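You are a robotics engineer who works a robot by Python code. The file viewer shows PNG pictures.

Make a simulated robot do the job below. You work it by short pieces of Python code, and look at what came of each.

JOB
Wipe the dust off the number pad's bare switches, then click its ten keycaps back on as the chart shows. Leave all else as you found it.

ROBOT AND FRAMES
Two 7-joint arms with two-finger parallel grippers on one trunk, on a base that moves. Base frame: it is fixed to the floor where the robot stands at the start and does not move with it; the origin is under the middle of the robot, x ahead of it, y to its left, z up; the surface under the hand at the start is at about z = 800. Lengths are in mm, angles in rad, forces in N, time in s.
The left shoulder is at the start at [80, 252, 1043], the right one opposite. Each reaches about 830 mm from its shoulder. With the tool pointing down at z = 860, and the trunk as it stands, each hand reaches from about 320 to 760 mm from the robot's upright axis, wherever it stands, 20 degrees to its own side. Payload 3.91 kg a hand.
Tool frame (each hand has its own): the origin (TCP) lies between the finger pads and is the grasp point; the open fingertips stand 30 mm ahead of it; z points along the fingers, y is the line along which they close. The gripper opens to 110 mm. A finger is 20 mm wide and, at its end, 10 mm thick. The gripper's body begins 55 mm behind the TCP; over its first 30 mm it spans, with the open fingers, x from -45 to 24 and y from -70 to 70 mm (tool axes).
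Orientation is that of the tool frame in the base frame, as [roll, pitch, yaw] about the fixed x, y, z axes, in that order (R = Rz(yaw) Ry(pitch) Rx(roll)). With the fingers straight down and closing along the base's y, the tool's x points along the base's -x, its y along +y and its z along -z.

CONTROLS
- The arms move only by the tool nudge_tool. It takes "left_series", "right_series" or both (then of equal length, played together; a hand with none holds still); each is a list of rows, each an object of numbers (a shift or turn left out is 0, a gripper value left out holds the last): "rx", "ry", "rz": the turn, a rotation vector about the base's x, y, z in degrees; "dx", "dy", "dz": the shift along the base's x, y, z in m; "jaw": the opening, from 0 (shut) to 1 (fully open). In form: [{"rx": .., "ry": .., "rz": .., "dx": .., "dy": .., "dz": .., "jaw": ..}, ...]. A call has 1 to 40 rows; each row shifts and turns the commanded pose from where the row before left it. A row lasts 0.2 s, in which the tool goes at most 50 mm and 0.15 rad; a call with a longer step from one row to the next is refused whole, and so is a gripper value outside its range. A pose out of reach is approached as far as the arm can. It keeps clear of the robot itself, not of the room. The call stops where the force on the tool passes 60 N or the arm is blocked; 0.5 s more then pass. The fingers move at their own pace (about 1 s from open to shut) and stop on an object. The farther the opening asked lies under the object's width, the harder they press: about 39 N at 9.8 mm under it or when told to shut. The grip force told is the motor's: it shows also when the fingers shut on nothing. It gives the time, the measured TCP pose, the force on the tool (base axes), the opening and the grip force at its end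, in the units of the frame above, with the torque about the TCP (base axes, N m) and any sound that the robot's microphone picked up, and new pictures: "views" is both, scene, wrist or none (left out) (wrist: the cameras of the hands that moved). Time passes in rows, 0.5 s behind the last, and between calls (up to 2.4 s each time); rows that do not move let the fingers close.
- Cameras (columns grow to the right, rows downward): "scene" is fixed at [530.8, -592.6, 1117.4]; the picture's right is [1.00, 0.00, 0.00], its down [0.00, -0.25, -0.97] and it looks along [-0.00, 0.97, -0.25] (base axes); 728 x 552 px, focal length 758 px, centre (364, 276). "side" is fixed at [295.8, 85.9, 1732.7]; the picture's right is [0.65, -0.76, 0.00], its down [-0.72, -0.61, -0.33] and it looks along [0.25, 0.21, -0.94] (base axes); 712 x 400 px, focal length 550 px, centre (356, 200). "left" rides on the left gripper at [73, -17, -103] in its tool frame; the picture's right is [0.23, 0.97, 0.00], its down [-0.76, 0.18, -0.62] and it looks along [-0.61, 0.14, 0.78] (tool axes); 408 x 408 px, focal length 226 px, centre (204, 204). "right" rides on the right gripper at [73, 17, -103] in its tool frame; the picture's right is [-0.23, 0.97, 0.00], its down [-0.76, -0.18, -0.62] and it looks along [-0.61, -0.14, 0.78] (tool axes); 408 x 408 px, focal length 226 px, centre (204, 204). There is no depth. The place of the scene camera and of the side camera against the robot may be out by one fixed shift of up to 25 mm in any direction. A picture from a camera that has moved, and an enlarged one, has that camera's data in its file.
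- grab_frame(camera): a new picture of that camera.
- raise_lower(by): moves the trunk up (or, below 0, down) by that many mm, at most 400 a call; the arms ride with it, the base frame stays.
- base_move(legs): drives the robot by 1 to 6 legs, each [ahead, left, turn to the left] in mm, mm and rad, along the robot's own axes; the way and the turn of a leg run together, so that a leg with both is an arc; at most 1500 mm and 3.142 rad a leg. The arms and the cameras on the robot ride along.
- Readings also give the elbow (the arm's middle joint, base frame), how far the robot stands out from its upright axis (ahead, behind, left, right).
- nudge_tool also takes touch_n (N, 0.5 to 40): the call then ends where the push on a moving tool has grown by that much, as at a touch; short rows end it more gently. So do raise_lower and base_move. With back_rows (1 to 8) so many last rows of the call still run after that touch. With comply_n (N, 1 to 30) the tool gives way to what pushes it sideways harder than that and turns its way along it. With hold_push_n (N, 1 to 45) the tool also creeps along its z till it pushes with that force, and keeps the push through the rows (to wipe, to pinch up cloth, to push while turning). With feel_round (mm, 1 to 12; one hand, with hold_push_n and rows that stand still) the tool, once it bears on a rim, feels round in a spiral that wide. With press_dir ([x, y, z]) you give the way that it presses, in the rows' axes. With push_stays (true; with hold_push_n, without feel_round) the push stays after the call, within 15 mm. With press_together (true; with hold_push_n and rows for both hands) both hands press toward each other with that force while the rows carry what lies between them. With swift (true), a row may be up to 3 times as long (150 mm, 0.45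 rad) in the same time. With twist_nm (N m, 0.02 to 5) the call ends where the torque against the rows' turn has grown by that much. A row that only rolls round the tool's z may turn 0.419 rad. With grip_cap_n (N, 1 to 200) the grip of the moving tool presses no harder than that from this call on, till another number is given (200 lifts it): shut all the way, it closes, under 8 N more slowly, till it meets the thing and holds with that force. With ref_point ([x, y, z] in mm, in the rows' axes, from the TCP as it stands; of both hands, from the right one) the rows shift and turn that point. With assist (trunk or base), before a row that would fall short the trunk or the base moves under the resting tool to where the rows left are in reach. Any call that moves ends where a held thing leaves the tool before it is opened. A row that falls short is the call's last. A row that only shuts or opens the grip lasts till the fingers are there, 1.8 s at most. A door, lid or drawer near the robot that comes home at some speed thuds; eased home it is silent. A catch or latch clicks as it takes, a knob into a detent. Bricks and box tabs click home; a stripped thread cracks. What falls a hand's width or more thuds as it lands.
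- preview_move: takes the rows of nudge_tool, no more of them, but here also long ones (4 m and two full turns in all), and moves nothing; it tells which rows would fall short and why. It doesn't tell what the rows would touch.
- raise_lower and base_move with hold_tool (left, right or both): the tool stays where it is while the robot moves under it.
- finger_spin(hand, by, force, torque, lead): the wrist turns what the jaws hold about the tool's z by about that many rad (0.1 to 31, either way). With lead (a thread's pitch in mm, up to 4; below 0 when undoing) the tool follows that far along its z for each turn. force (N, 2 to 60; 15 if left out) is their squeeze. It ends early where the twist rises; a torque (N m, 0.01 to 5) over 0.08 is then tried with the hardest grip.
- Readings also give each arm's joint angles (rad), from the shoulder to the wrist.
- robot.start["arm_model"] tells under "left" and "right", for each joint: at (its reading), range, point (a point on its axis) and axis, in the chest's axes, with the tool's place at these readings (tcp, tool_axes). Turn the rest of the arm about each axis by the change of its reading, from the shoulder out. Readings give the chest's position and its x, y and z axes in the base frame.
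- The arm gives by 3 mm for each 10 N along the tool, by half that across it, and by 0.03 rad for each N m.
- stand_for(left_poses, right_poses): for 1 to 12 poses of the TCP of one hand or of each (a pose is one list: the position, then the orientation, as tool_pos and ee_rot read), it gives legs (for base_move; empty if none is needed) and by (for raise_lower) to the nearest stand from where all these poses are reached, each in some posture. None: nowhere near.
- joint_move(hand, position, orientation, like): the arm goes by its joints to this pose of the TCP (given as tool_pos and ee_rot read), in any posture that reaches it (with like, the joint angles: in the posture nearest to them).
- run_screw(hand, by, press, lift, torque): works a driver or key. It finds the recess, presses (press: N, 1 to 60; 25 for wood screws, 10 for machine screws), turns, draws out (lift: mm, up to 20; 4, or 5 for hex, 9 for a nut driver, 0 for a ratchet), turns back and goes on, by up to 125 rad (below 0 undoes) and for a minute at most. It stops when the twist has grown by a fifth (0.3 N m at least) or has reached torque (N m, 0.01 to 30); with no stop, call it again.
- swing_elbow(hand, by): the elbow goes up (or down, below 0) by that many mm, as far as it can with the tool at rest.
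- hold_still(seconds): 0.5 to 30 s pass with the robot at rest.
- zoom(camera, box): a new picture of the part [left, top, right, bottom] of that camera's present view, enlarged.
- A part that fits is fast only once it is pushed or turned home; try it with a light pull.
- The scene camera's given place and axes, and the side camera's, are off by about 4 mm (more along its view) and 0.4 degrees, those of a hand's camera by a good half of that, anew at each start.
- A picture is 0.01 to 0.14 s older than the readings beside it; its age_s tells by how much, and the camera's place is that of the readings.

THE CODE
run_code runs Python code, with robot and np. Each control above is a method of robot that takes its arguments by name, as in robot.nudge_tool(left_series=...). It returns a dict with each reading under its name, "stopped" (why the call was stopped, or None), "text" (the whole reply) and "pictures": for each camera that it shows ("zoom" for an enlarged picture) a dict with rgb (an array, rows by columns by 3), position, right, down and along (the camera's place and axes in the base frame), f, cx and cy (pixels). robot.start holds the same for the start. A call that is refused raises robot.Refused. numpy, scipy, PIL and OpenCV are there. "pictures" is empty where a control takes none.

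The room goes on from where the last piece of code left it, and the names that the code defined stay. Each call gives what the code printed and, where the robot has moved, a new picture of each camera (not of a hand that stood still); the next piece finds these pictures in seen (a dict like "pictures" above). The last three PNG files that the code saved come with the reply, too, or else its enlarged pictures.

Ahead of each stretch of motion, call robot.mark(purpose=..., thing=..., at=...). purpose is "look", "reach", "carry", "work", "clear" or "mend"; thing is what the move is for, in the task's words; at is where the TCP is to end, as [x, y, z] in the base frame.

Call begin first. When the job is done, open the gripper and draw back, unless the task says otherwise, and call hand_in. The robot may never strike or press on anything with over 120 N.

Request:
begin()

```text
The code runs in /workdir/runs/start0.
clock: 0.0
left_tool_pos: [454.5, 255.7, 1006.0]
left_ee_rot: [3.141, -0.003, -3.139]
left_ft_force: [-0.2, -0.8, -0.7]
left_wrist_torque: [-0.01, 0.02, 0.01]
left_gripper_width: 110.0
left_gripper_force: 0.0
left_joint angles: [2.164, 0.887, -1.096, 1.97, 1.78, -2.011, 1.134]
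left_elbow: [311.1, 493.4, 1059.2]
right_tool_pos: [481.3, -105.5, 981.2]
right_ee_rot: [3.139, 0.004, 3.14]
right_ft_force: [0.1, 0.1, 0.3]
right_wrist_torque: [-0.01, 0.02, -0.01]
right_gripper_width: 110.0
right_gripper_force: 0.1
right_joint angles: [2.1, 0.44, -1.108, 1.796, -1.518, 2.011, -1.785]
right_elbow: [391.8, -368.6, 1039.7]
trunk travel left (down, up): [-305.0, 210.0]
robot x, y, heading: [1.7, 1.1, -0.003]
stands out: [526.0, 315.0, 569.0, 442.0]
chest position: [63.5, -0.1, 1053.7]
chest axes: [[0.8353, 0.0, -0.5499], [0.0, 1.0, 0.0], [0.5499, 0.0, 0.8353]]
at 0 s; pictures: scene, right, left, side
```

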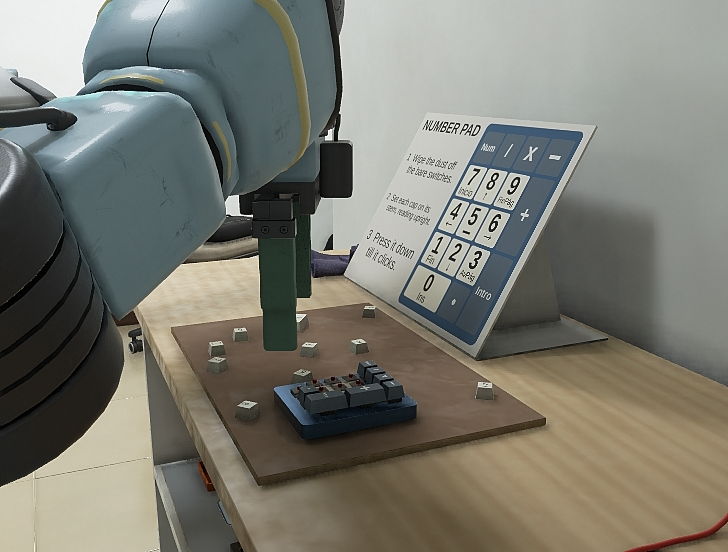

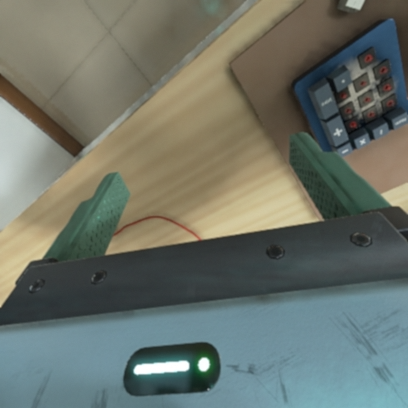

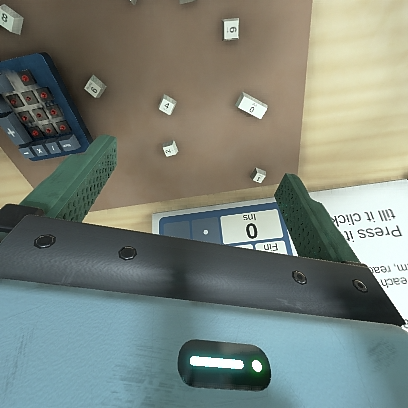

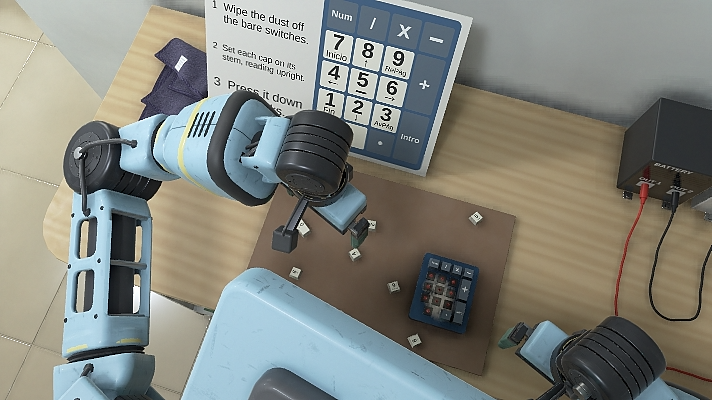

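```python
print(robot.start.keys())
for k,p in robot.start['pictures'].items():
    print(k,{a:(b if a!='rgb' else b.shape) for a,b in p.items()})
print(robot.start['arm_model'])
r=robot.zoom(camera='side',box=[400,240,500,340])
r=robot.zoom(camera='scene',box=[260,335,430,455])
r=robot.zoom(camera='side',box=[120,0,480,200])
print(r['text'])
```

```text
dict_keys(['stopped', 'text', 'clock', 'left_tool_pos', 'left_ee_rot', 'left_ft_force', 'left_wrist_torque', 'left_gripper_width', 'left_gripper_force', 'left_joint angles', 'left_elbow', 'right_tool_pos', 'right_ee_rot', 'right_ft_force', 'right_wrist_torque', 'right_gripper_width', 'right_gripper_force', 'right_joint angles', 'right_elbow', 'trunk travel left (down, up)', 'robot x, y, heading', 'stands out', 'chest position', 'chest axes', 'pictures', 'arm_model'])
scene {'position': array([ 530.8, -592.6, 1117.4]), 'right': array([1.    , 0.0032, 0.    ]), 'down': array([ 8.000e-04, -2.527e-01, -9.675e-01]), 'along': array([-0.0031,  0.9675, -0.2527]), 'f': 758.3, 'cx': 364.0, 'cy': 276.0, 'age_s': 0.033, 'rgb': (552, 728, 3)}
right {'position': array([ 408.8,  -88.7, 1084.5]), 'right': array([2.270e-01, 9.738e-01, 1.000e-04]), 'down': array([ 0.7603, -0.1773,  0.6249]), 'along': array([ 0.6086, -0.1417, -0.7808]), 'f': 226.3, 'cx': 204.0, 'cy': 204.0, 'age_s': 0.031, 'rgb': (408, 408, 3)}
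left {'position': array([ 381.2,  238.3, 1108.2]), 'right': array([-0.2281,  0.9736, -0.0022]), 'down': array([0.7617, 0.1799, 0.6224]), 'along': array([ 0.6064,  0.1404, -0.7827]), 'f': 226.3, 'cx': 204.0, 'cy': 204.0, 'age_s': 0.03, 'rgb': (408, 408, 3)}
side {'position': array([ 295.8,   85.9, 1732.7]), 'right': array([ 0.6456, -0.7637,  0.    ]), 'down': array([-0.7212, -0.6097, -0.3289]), 'along': array([ 0.2512,  0.2123, -0.9444]), 'f': 549.5, 'cx': 356.0, 'cy': 200.0, 'age_s': 0.047, 'rgb': (400, 712, 3)}
{'left': {'at': [2.16386, 0.88593, -1.09589, 1.97065, 1.78058, -2.0101, 1.13464], 'range': [[-1.15192, 2.96706], [-0.40143, 2.56563], [-2.56563, 2.56563], [0.03491, 2.51327], [-2.86234, 2.86234], [-2.00713, 2.00713], [-3.00197, 3.00197]], 'point': [[20.0, 182.0, 0.0], [20.0, 252.0, 0.0], [72.4, 329.3, 35.3], [204.0, 492.9, 140.6], [230.7, 427.2, 214.9], [248.8, 255.9, 333.3], [279.0, 255.9, 287.3]], 'axis': [[0.0, -1.0, 0.0], [-0.5589, 0.0, 0.8292], [-0.5245, -0.7745, -0.3535], [0.7908, -0.2892, -0.5395], [-0.0866, 0.8196, -0.5663], [-0.7573, -0.4235, -0.4971], [-0.549, 0.0007, 0.8358]], 'slides': [False, False, False, False, False, False, False], 'tcp': [353.1, 255.8, 174.5], 'tool_axes': [[-0.8358, -0.0011, -0.549], [-0.0006, 1.0, -0.0012], [0.549, -0.0007, -0.8358]]}, 'right': {'at': [2.09928, 0.4407, -1.10846, 1.79629, -1.51931, 2.00992, -1.786], 'range': [[-1.15192, 2.96706], [-0.40143, 2.56563], [-2.56563, 2.56563], [0.03491, 2.51327], [-2.86234, 2.86234], [-2.00713, 2.00713], [-3.00197, 3.00197]], 'point': [[20.0, -182.0, 0.0], [20.0, -252.0, 0.0], [98.0, -294.6, 45.5], [283.1, -369.7, 169.1], [299.5, -289.8, 231.6], [284.4, -105.0, 327.9], [314.6, -105.0, 282.0]], 'axis': [[0.0, -1.0, 0.0], [0.5042, 0.0, -0.8636], [0.7811, -0.4265, 0.456], [-0.6155, -0.4035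, 0.677], [-0.0726, 0.8844, 0.4611], [-0.8154, 0.2136, -0.538], [0.5506, -0.0004, -0.8348]], 'slides': [False, False, False, False, False, False, False], 'tcp': [389.0, -105.1, 169.3], 'tool_axes': [[-0.8348, 0.0, -0.5506], [0.0002, 1.0, -0.0003], [0.5506, -0.0004, -0.8348]]}}
1.98 times; it has an f, cx and cy of its own
at 0 s; pictures: 002_zoom.png, 003_zoom.png, 004_zoom.png
```

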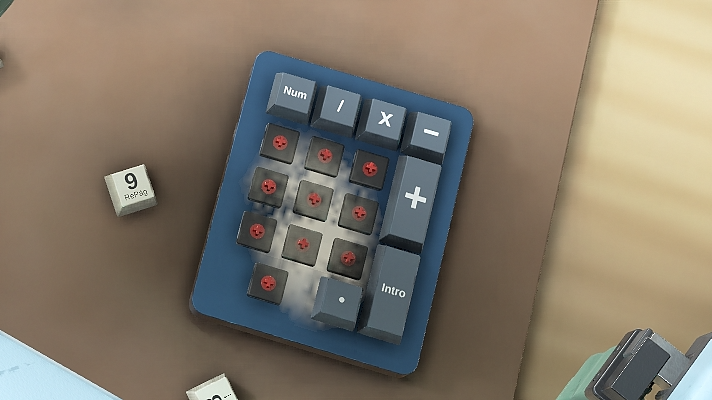

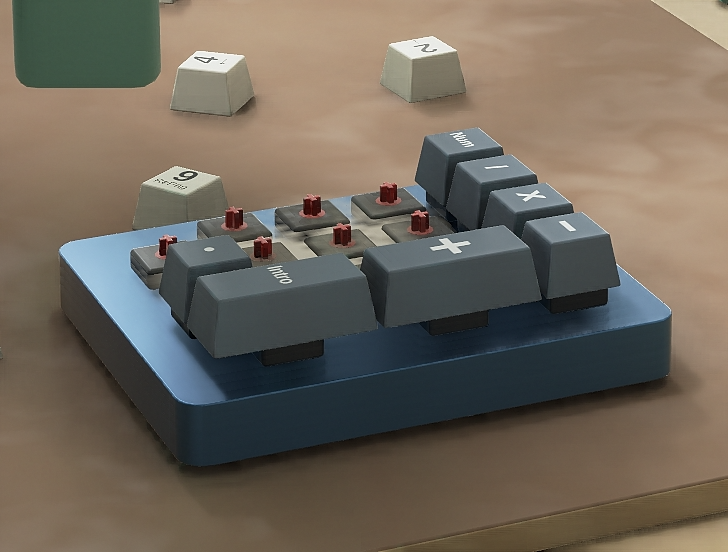

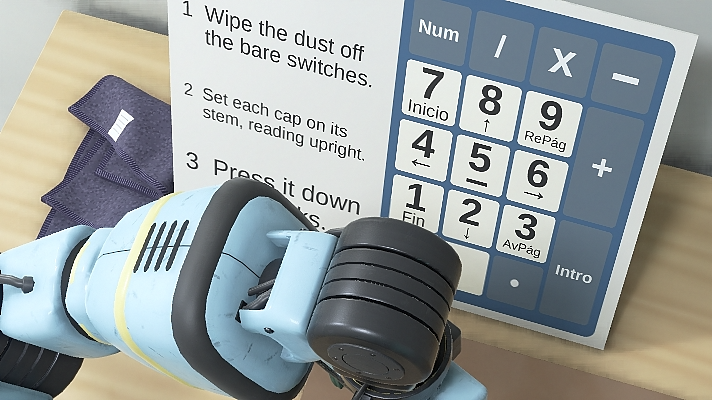

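```python
r=robot.zoom(camera='scene',box=[180,200,400,340])
r=robot.zoom(camera='scene',box=[190,290,390,440])
r=robot.zoom(camera='side',box=[40,20,360,300])
```

```text
at 0 s; pictures: 005_zoom.png, 006_zoom.png, 007_zoom.png
```

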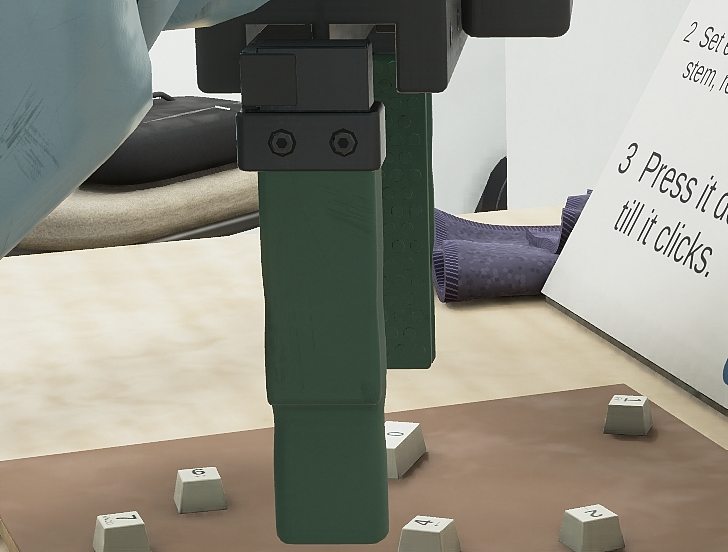

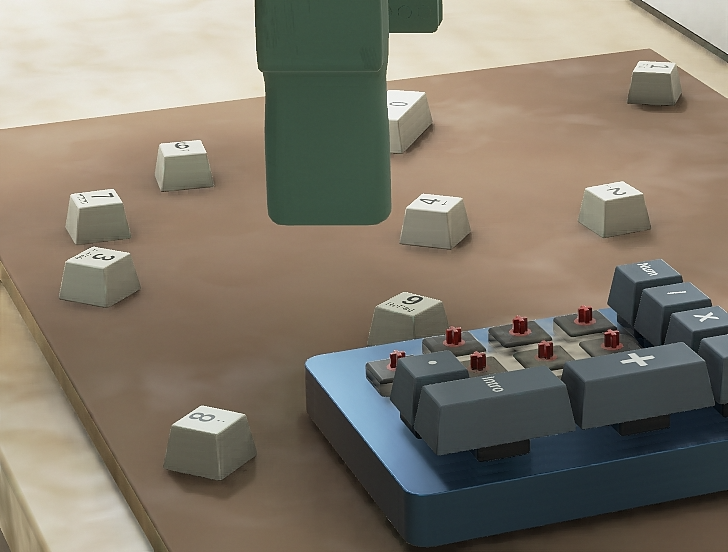

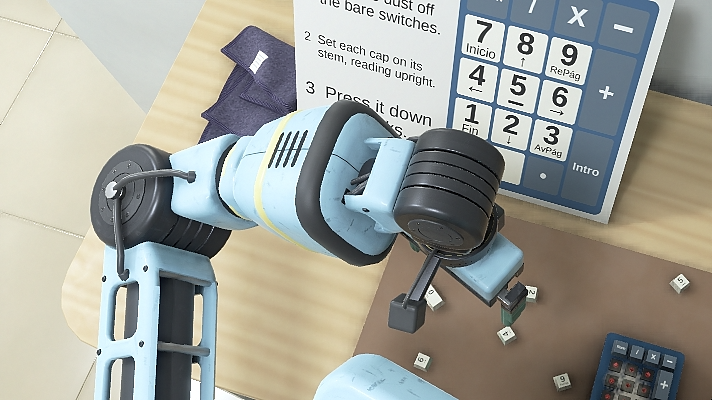

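```python
r=robot.zoom(camera='left',box=[0,0,204,204])
r=robot.zoom(camera='left',box=[120,0,324,204])
r=robot.zoom(camera='right',box=[280,0,408,160])
print({a:(b if a!='rgb' else b.shape) for a,b in r['pictures']['zoom'].items()})
```

```text
{'position': array([ 408.8,  -88.7, 1084.5]), 'right': array([2.270e-01, 9.738e-01, 1.000e-04]), 'down': array([ 0.7603, -0.1773,  0.6249]), 'along': array([ 0.6086, -0.1417, -0.7808]), 'f': 577.1, 'cx': -112.2, 'cy': 520.2, 'age_s': 0.031, 'rgb': (408, 408, 3)}
at 0 s; pictures: 008_zoom.png, 009_zoom.png, 010_zoom.png
```

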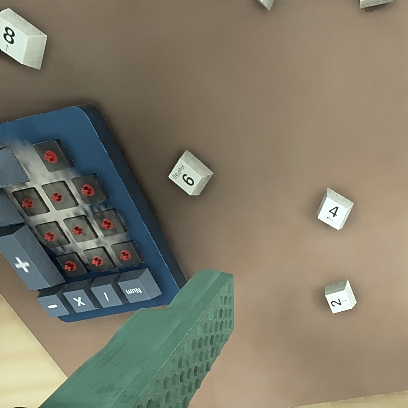

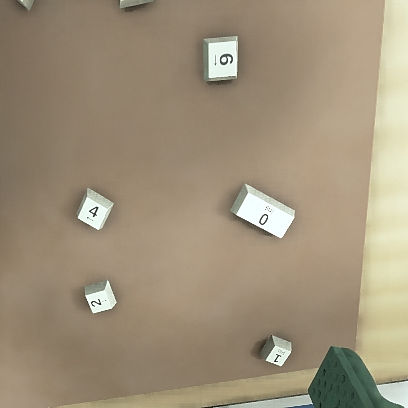

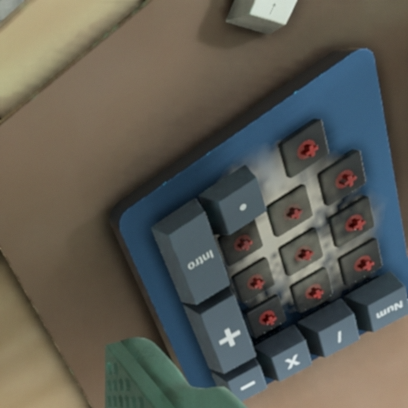

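```python
r=robot.zoom(camera='side',box=[120,25,240,135])
r=robot.zoom(camera='side',box=[450,60,712,400])
r=robot.zoom(camera='scene',box=[290,230,380,300])
```

```text
at 0 s; pictures: 011_zoom.png, 012_zoom.png, 013_zoom.png
```

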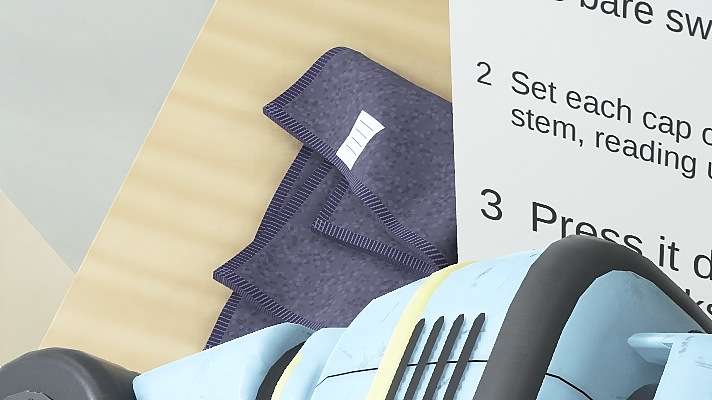

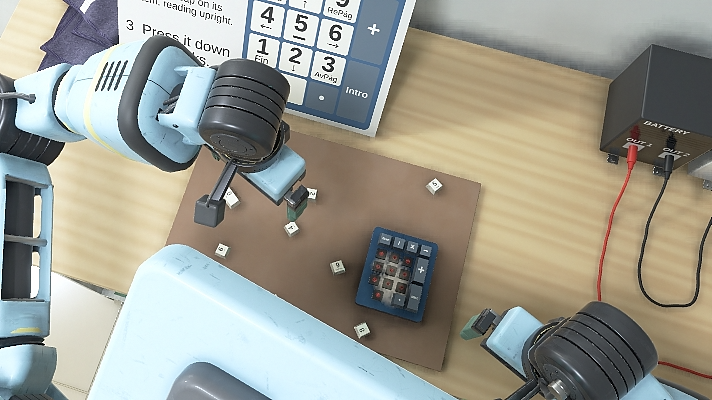

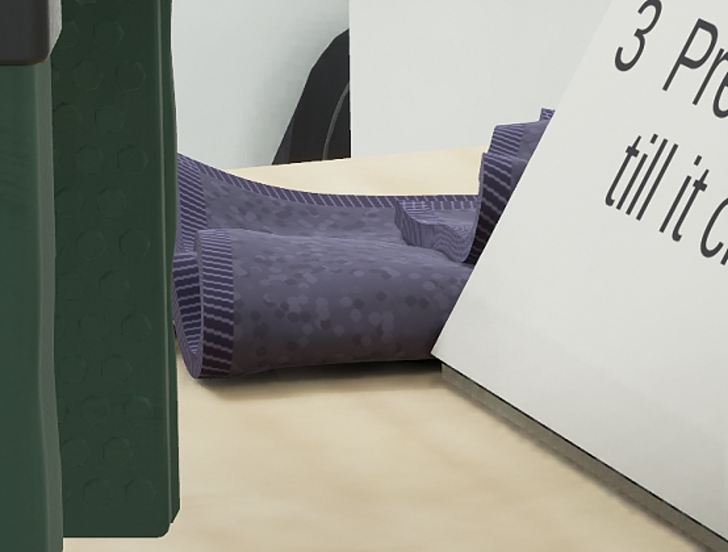

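```python
import cv2
from PIL import Image
from scipy.spatial.transform import Rotation as Rot
def ray(p,u,v):
    d=np.array(p['along'])+np.array(p['right'])*(u-p['cx'])/p['f']+np.array(p['down'])*(v-p['cy'])/p['f']
    return np.array(p['position'],float),d/np.linalg.norm(d)
def onz(p,u,v,z):
    o,d=ray(p,u,v); return o+d*(z-o[2])/d[2]
def proj(p,X):
    X=np.asarray(X,float)-np.array(p['position'])
    z=X@np.array(p['along'])
    return np.stack([p['cx']+p['f']*(X@np.array(p['right']))/z,p['cy']+p['f']*(X@np.array(p['down']))/z],-1)
def tri(obs):
    A=np.zeros((3,3));b=np.zeros(3)
    for p,u,v in obs:
        o,d=ray(p,u,v);M=np.eye(3)-np.outer(d,d);A+=M;b+=M@o
    X=np.linalg.solve(A,b)
    res=[np.linalg.norm(np.cross(X-ray(p,u,v)[0],ray(p,u,v)[1])) for p,u,v in obs]
    return X,np.round(res,2)
def ortho(p,x0,x1,y0,y1,z,s=1.0):
    # rows: x from x1 (top) to x0, columns: y from y1 (left) to y0
    xs=np.arange(x1,x0,-1/s);ys=np.arange(y1,y0,-1/s)
    Y,X=np.meshgrid(ys,xs)
    P=np.stack([X,Y,np.full_like(X,z)],-1)
    uv=proj(p,P).astype(np.float32)-0.5
    dep=(P-np.array(p['position']))@np.array(p['along'])
    uv[dep<1]=-100
    return cv2.remap(p['rgb'],uv[...,0],uv[...,1],cv2.INTER_CUBIC)
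def save(a,n): Image.fromarray(a).save(n)
S0=robot.start['pictures']
ims=[ortho(S0[k],100,1100,-700,900,800,0.45) for k in ['side','scene','left','right']]
save(np.vstack([np.hstack(ims[:2]),np.hstack(ims[2:])]),'o.png')
r=robot.zoom(camera='scene',box=[100,300,330,552]);save(r['pictures']['zoom']['rgb'],'a.png')
r=robot.zoom(camera='side',box=[130,230,260,360]);save(r['pictures']['zoom']['rgb'],'b.png')
```

```text
at 0 s; pictures: o.png, a.png, b.png
```

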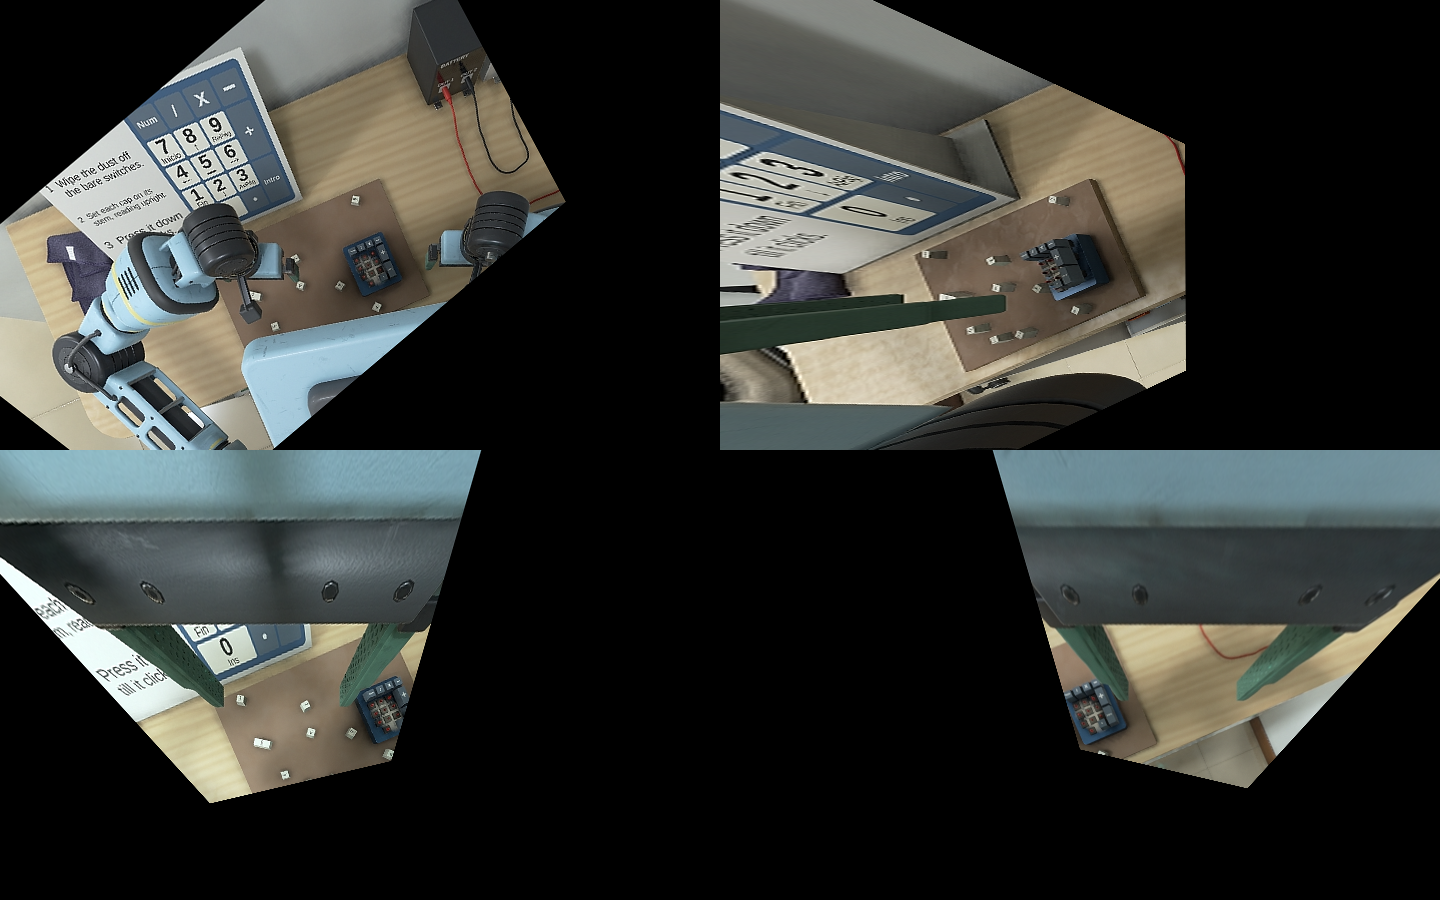

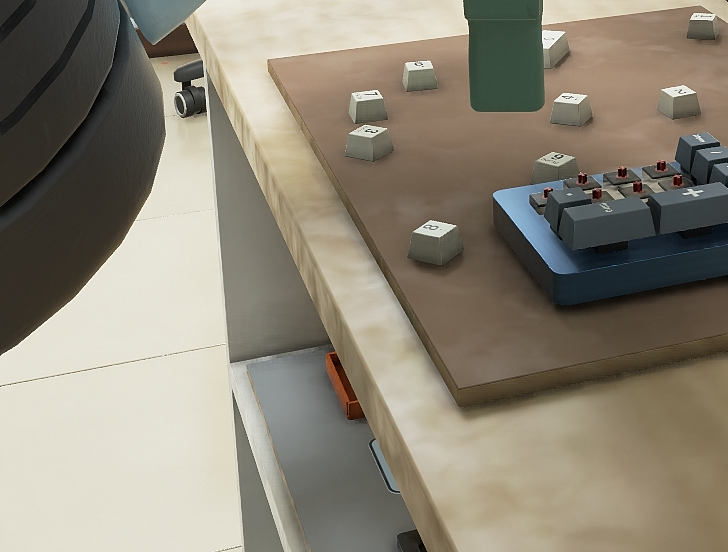

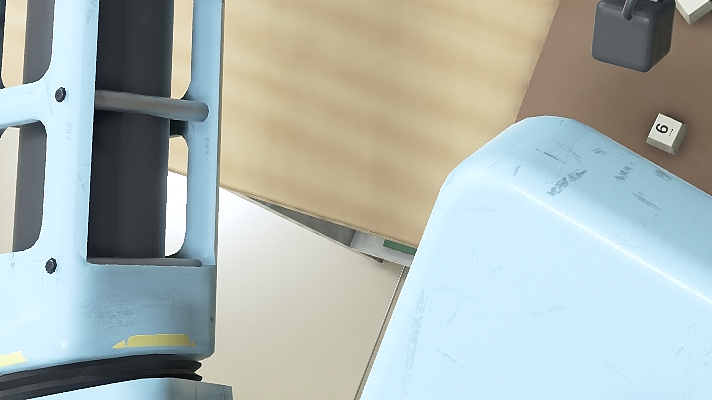

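```python
def Z(cam,box):
    return robot.zoom(camera=cam,box=[int(round(b)) for b in box])['pictures']['zoom']
def up(a,k=2): return cv2.resize(a,None,fx=k,fy=k,interpolation=cv2.INTER_CUBIC)
zs0=Z('scene',[280,345,401,437]); save(up(zs0['rgb']),'a.png')
zd0=Z('side',[390,255,510,335]); save(up(zd0['rgb']),'b.png')
zl0=Z('left',[0,60,90,150]); save(up(zl0['rgb']),'c.png')
zr0=Z('right',[318,40,408,130])
for z in (zs0,zd0,zl0,zr0): print(z['f'],z['cx'],z['cy'])
```

```text
4549.8 505.0 -414.0
2747.5 -114.0 -275.0
1026.0 924.8 652.8
1026.0 -516.8 743.5
at 0 s; pictures: a.png, b.png, c.png
```

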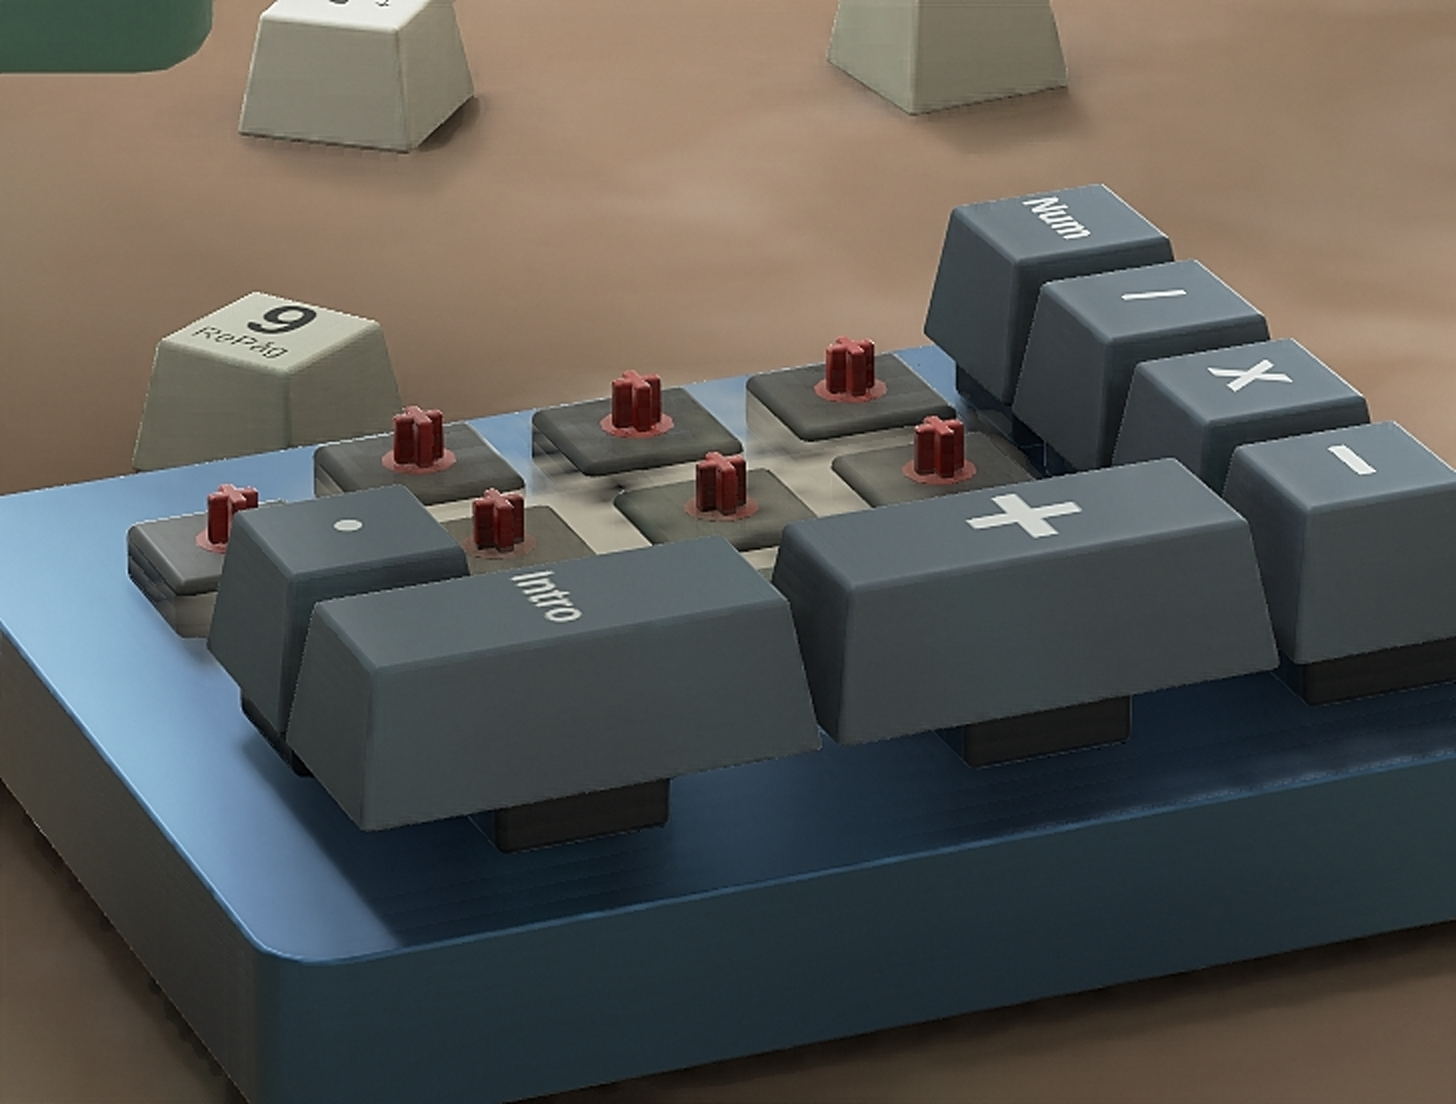

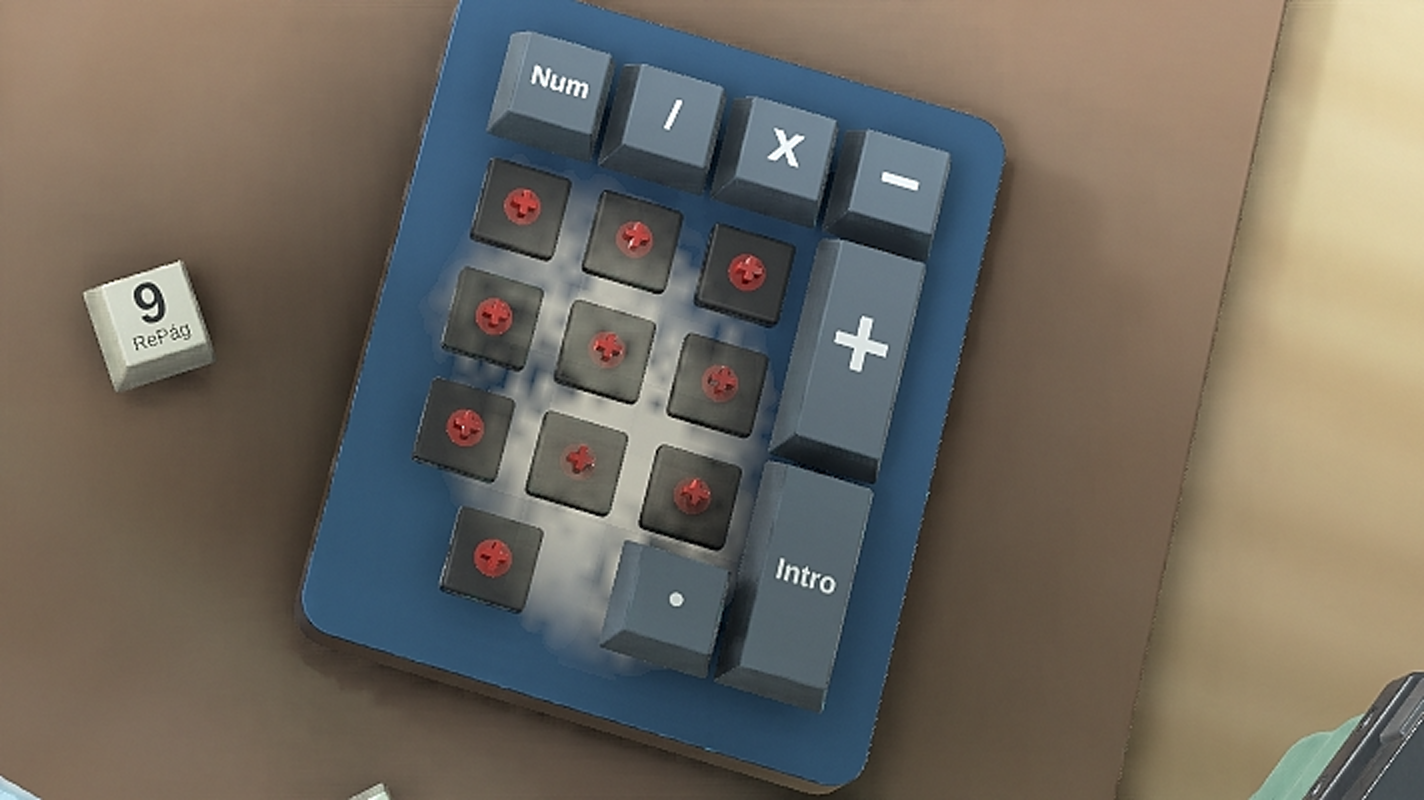

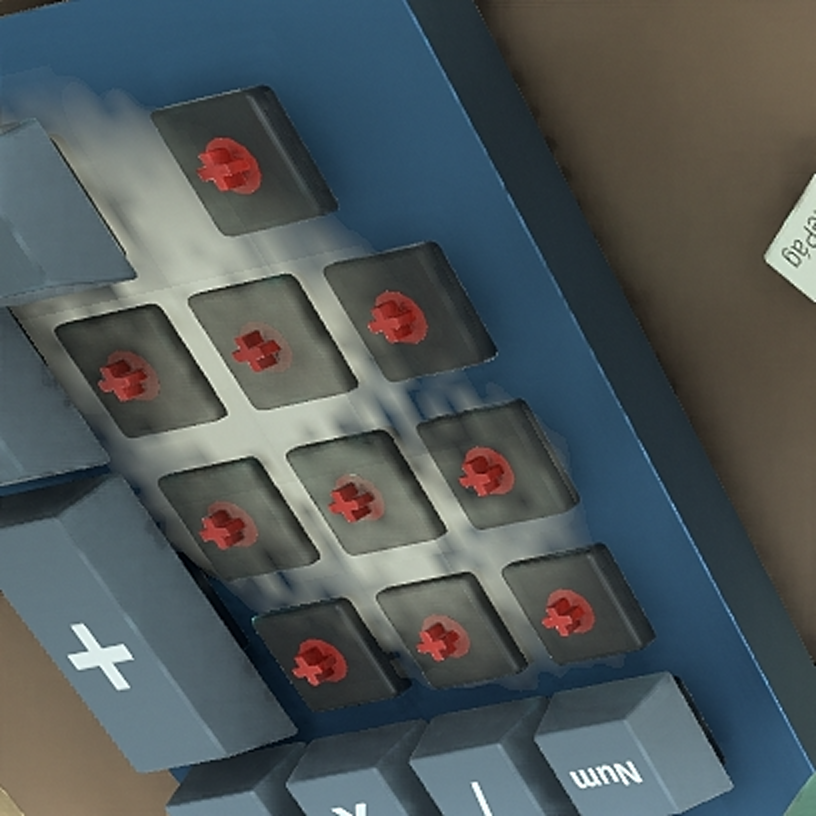

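```python
save(up(zr0['rgb']),'c.png')
sc={7:(850,345),4:(636,377),1:(418,413),0:(232,491),8:(939,422),5:(721,459),2:(497,495)}
sd={7:(523,204),8:(635,237),9:(748,270),4:(494,314),5:(608,347),6:(722,381),1:(465,425),2:(580,459),3:(694,493),0:(493,555)}
lf={7:(561,617),8:(435,642),9:(313,665),4:(479,478),5:(347,503),6:(218,528),1:(390,323),2:(252,352),3:(118,380),0:(219,170)}
h=lambda t:(t[0]/2,t[1]/2)
for k in sc:
    a=tri([(zs0,*h(sc[k])),(zd0,*h(sd[k]))]); b=tri([(zl0,*h(lf[k])),(zs0,*h(sc[k]))]);c=tri([(zl0,*h(lf[k])),(zd0,*h(sd[k]))])
    print(k,a[0].round(1),a[1],b[0].round(1),b[1],c[0].round(1),c[1])
```

```text
7 [514.8 108.  834.4] [0.64 0.64] [515.4  94.3 839.9] [0.31 0.31] [505.8 106.6 861.8] [1.71 1.71]
4 [497.3 100.5 834.6] [0.77 0.77] [498.6  87.1 840.2] [0.14 0.14] [489.6  99.7 862.2] [0.79 0.79]
1 [480.   93.  834.5] [0.84 0.84] [481.6  79.8 840.1] [0.11 0.11] [473.4  92.7 861.9] [0.07 0.07]
0 [466.3  76.7 834.6] [0.86 0.86] [468.4  63.8 840.2] [0.01 0.01] [461.2  77.  860.5] [0.61 0.61]
8 [522.3  90.5 834.8] [0.67 0.67] [522.7  77.6 840.2] [0.35 0.35] [513.8  89.7 859.5] [1.65 1.65]
5 [504.9  82.9 834.8] [0.69 0.69] [505.9  70.1 840.2] [0.25 0.25] [497.5  82.6 859.7] [0.97 0.97]
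2 [487.5  75.3 834.9] [0.72 0.72] [488.9  62.8 840.3] [0.08 0.08] [481.3  75.5 859.6] [0.21 0.21]
at 0 s; pictures: c.png
```

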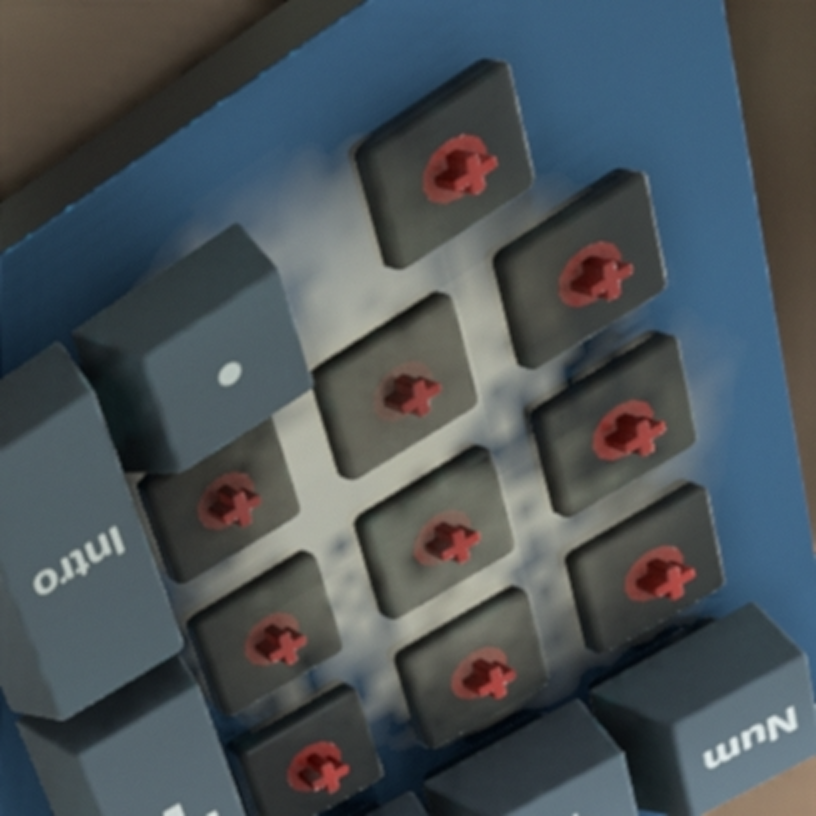

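```python
rt={0:(476,171),1:(612,277),2:(421,397),3:(239,507),4:(646,435),5:(460,544),6:(288,647),7:(676,582),8:(497,682),9:(331,774)}
for k in sorted(rt):
    a=tri([(zl0,*h(lf[k])),(zr0,*h(rt[k]))])
    s=''
    if k in sc:
        b=tri([(zs0,*h(sc[k])),(zd0,*h(sd[k]))]); s=(a[0]-b[0]).round(1)
    print(k,a[0].round(1),a[1],s)
```

```text
0 [470.7  58.5 832. ] [0.34 0.34] [  4.4 -18.2  -2.6]
1 [484.3  74.9 831.9] [0.27 0.27] [  4.4 -18.1  -2.6]
2 [492.   57.3 831.9] [0.19 0.19] [  4.5 -18.   -3. ]
3 [499.6  39.6 831.4] [0.24 0.24] 
4 [501.8  82.5 832. ] [0.2 0.2] [  4.5 -18.   -2.5]
5 [509.4  64.8 831.7] [0.12 0.12] [  4.4 -18.1  -3. ]
6 [517.   47.4 831.7] [0.02 0.02] 
7 [519.2  90.  832. ] [0.15 0.15] [  4.4 -18.   -2.4]
8 [526.9  72.5 831.7] [0.09 0.09] [  4.7 -18.   -3.1]
9 [534.4  55.2 831.3] [0.07 0.07]
at 0 s; pictures: none, as the robot has not moved
```

```python
SH=np.array([4.5,-18.05,-2.7])
def fix(p):
    q=dict(p); q['position']=np.array(p['position'])+SH; return q
def ZF(cam,box): return fix(Z(cam,box))
fs,fd=fix(zs0),fix(zd0)
pts={'padcornerSE':((265,955),(855,783)),'Intro top SE':((372,666),(824,712)),'Intro top NE':((789,592),(873,488)),'minus top NE':((1456,480),(950,152)),
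'Num top NW':((1103,184),(527,31)),'dot':((347,525),(676,600)),'plus':((1026,516),(861,344)),'sw7 ring':((850,388),(522,207)),'9cap':((282,318),(149,301))}
for k,(a,b) in pts.items():
    X,res=tri([(fs,*h(a)),(fd,*h(b))]);print(k,X.round(1),res)
zc=ZF('side',[120,25,240,135]); save(up(zc['rgb']),'a.png')
zc2=ZF('scene',[290,225,400,305]); save(up(zc2['rgb']),'b.png')
for uv in [(263,110),(335,47),(452,100),(213,275),(205,350),(315,225),(445,262),(360,140)]:
    print(uv,onz(zc,*uv,815).round())
for uv in [(311,278),(345,275)]:
    print(onz(fix(S0['scene']),*uv,798).round())
```

```text
padcornerSE [479.9  -8.3 824.5] [0.29 0.29]
Intro top SE [484.7   3.7 841. ] [2.11 2.11]
Intro top NE [516.5  18.5 840.9] [0.35 0.35]
minus top NE [568.   41.4 840.6] [0.5 0.5]
Num top NW [540.5 106.9 839.4] [0.35 0.35]
dot [482.2  32.  840.4] [0.65 0.65]
plus [534.1  33.8 840.5] [0.39 0.39]
sw7 ring [519.4  89.8 828. ] [0.43 0.43]
9cap [469.2 127.9 818.8] [0.61 0.61]
(263, 110) [518. 764. 815.]
(335, 47) [571. 764. 815.]
(452, 100) [588. 692. 815.]
(213, 275) [433. 711. 815.]
(205, 350) [401. 682. 815.]
(315, 225) [488. 692. 815.]
(445, 262) [516. 625. 815.]
(360, 140) [539. 711. 815.]
[445. 589. 798.]
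[500. 608. 798.]
at 0 s; pictures: a.png, b.png
```

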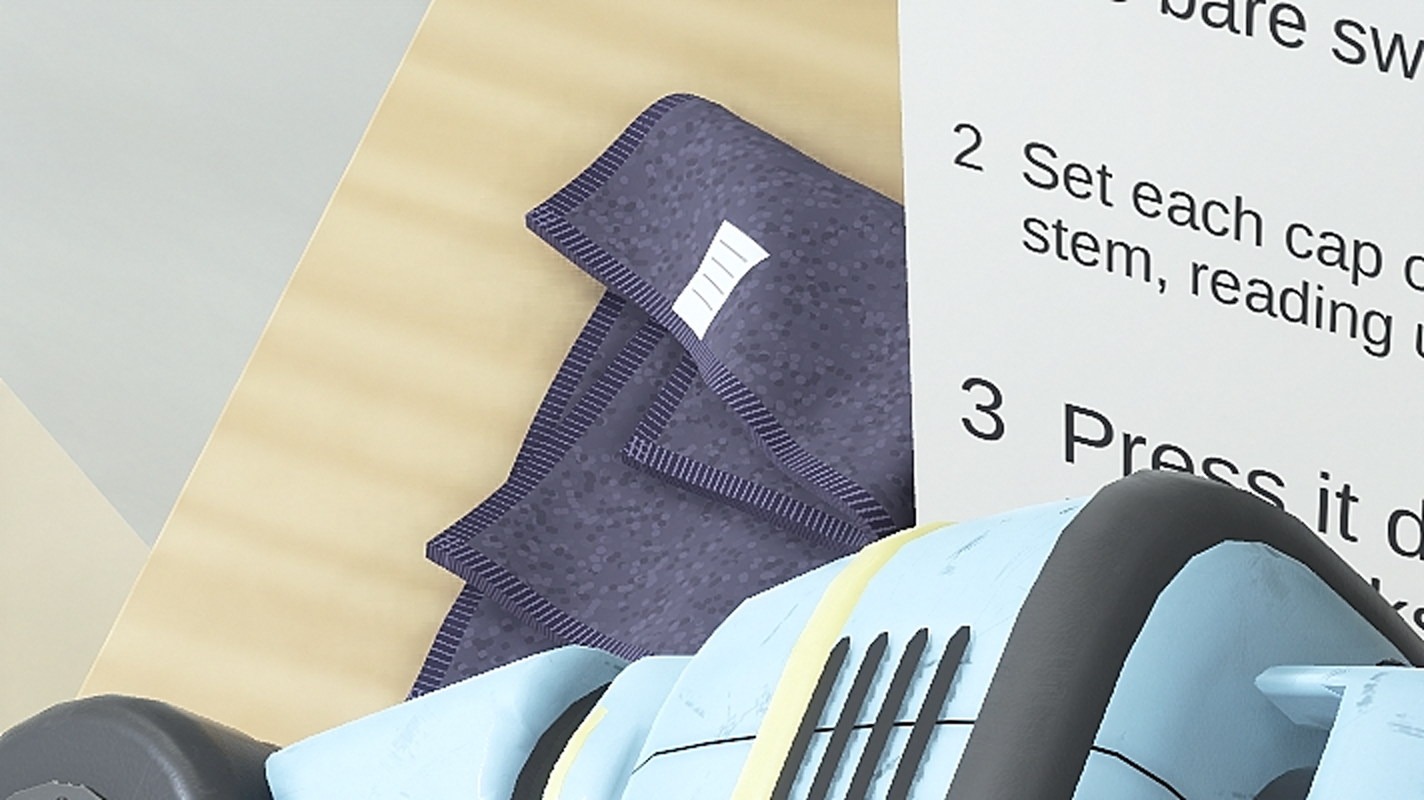

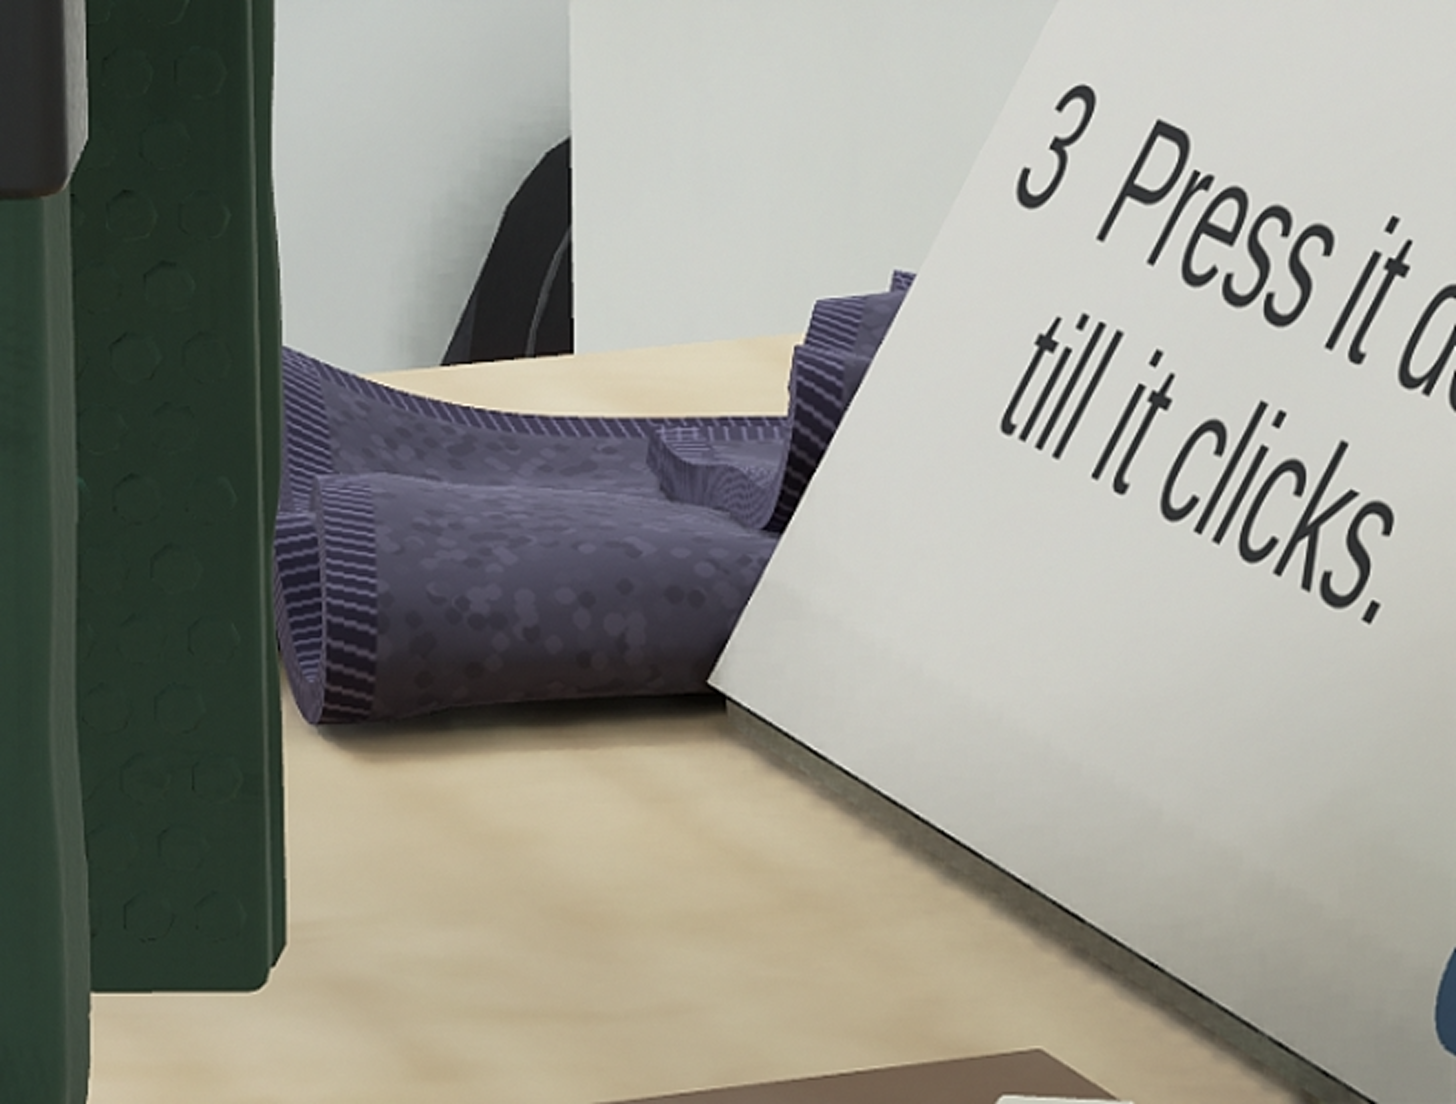

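```python
F0={k:(fix(v) if k in('scene','side') else v) for k,v in S0.items()}
TR=tri([(F0['scene'],597,126),(F0['side'],473,18)]);BR=tri([(F0['scene'],476,358),(F0['side'],425,176)])
print(TR,BR)
hd=np.radians(23.4); U=np.array([np.cos(hd),np.sin(hd),0]); W=np.array([-np.sin(hd),np.cos(hd),0])
print('BL',onz(F0['scene'],344,274,BR[0][2]),'TL',onz(F0['scene'],424,113,TR[0][2]))
# mat corners
for a,b in [((546,418),(516,216)),((259,477),(483,375))]:
    print(tri([(F0['scene'],*a),(F0['side'],*b)]))
for a in [(171,327),(368,303)]: print(onz(F0['scene'],*a,807))
capsc={8:(247,404),9:(302,372),3:(217,360),7:(216,344),6:(240,330),4:(309,345),2:(358,341),1:(370,307),0:(300,317),5:(485,384)}
for k,a in capsc.items(): print(k,onz(F0['scene'],*a,818.8).round())
z=ZF('side',[230,150,530,400]); save(ortho(z,330,720,-80,400,819,2.5),'o.png')
```

```text
(array([ 799.38263734,  268.91566787, 1062.68372242]), array([1.76, 1.76])) (array([662.17836811, 210.37617436, 803.04760682]), array([0.64, 0.64]))
BL [498.57559569 595.45523282 803.04760682] TL [ 623.50534924  577.87196037 1062.68372242]
(array([703.70156374,  41.00044318, 807.96705489]), array([0.71, 0.71]))
(array([450.33238621, -71.07385488, 809.41719305]), array([0.23, 0.23]))
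[285.89909984 308.94505479 807.        ]
[537.66114221 416.47046245 807.        ]
8 [423.  47. 819.]
9 [468. 127. 819.]
3 [373. 161. 819.]
7 [363. 212. 819.]
6 [382. 263. 819.]
4 [470. 209. 819.]
2 [526. 223. 819.]
1 [540. 358. 819.]
0 [450. 314. 819.]
5 [654.  96. 819.]
at 0 s; pictures: o.png
```

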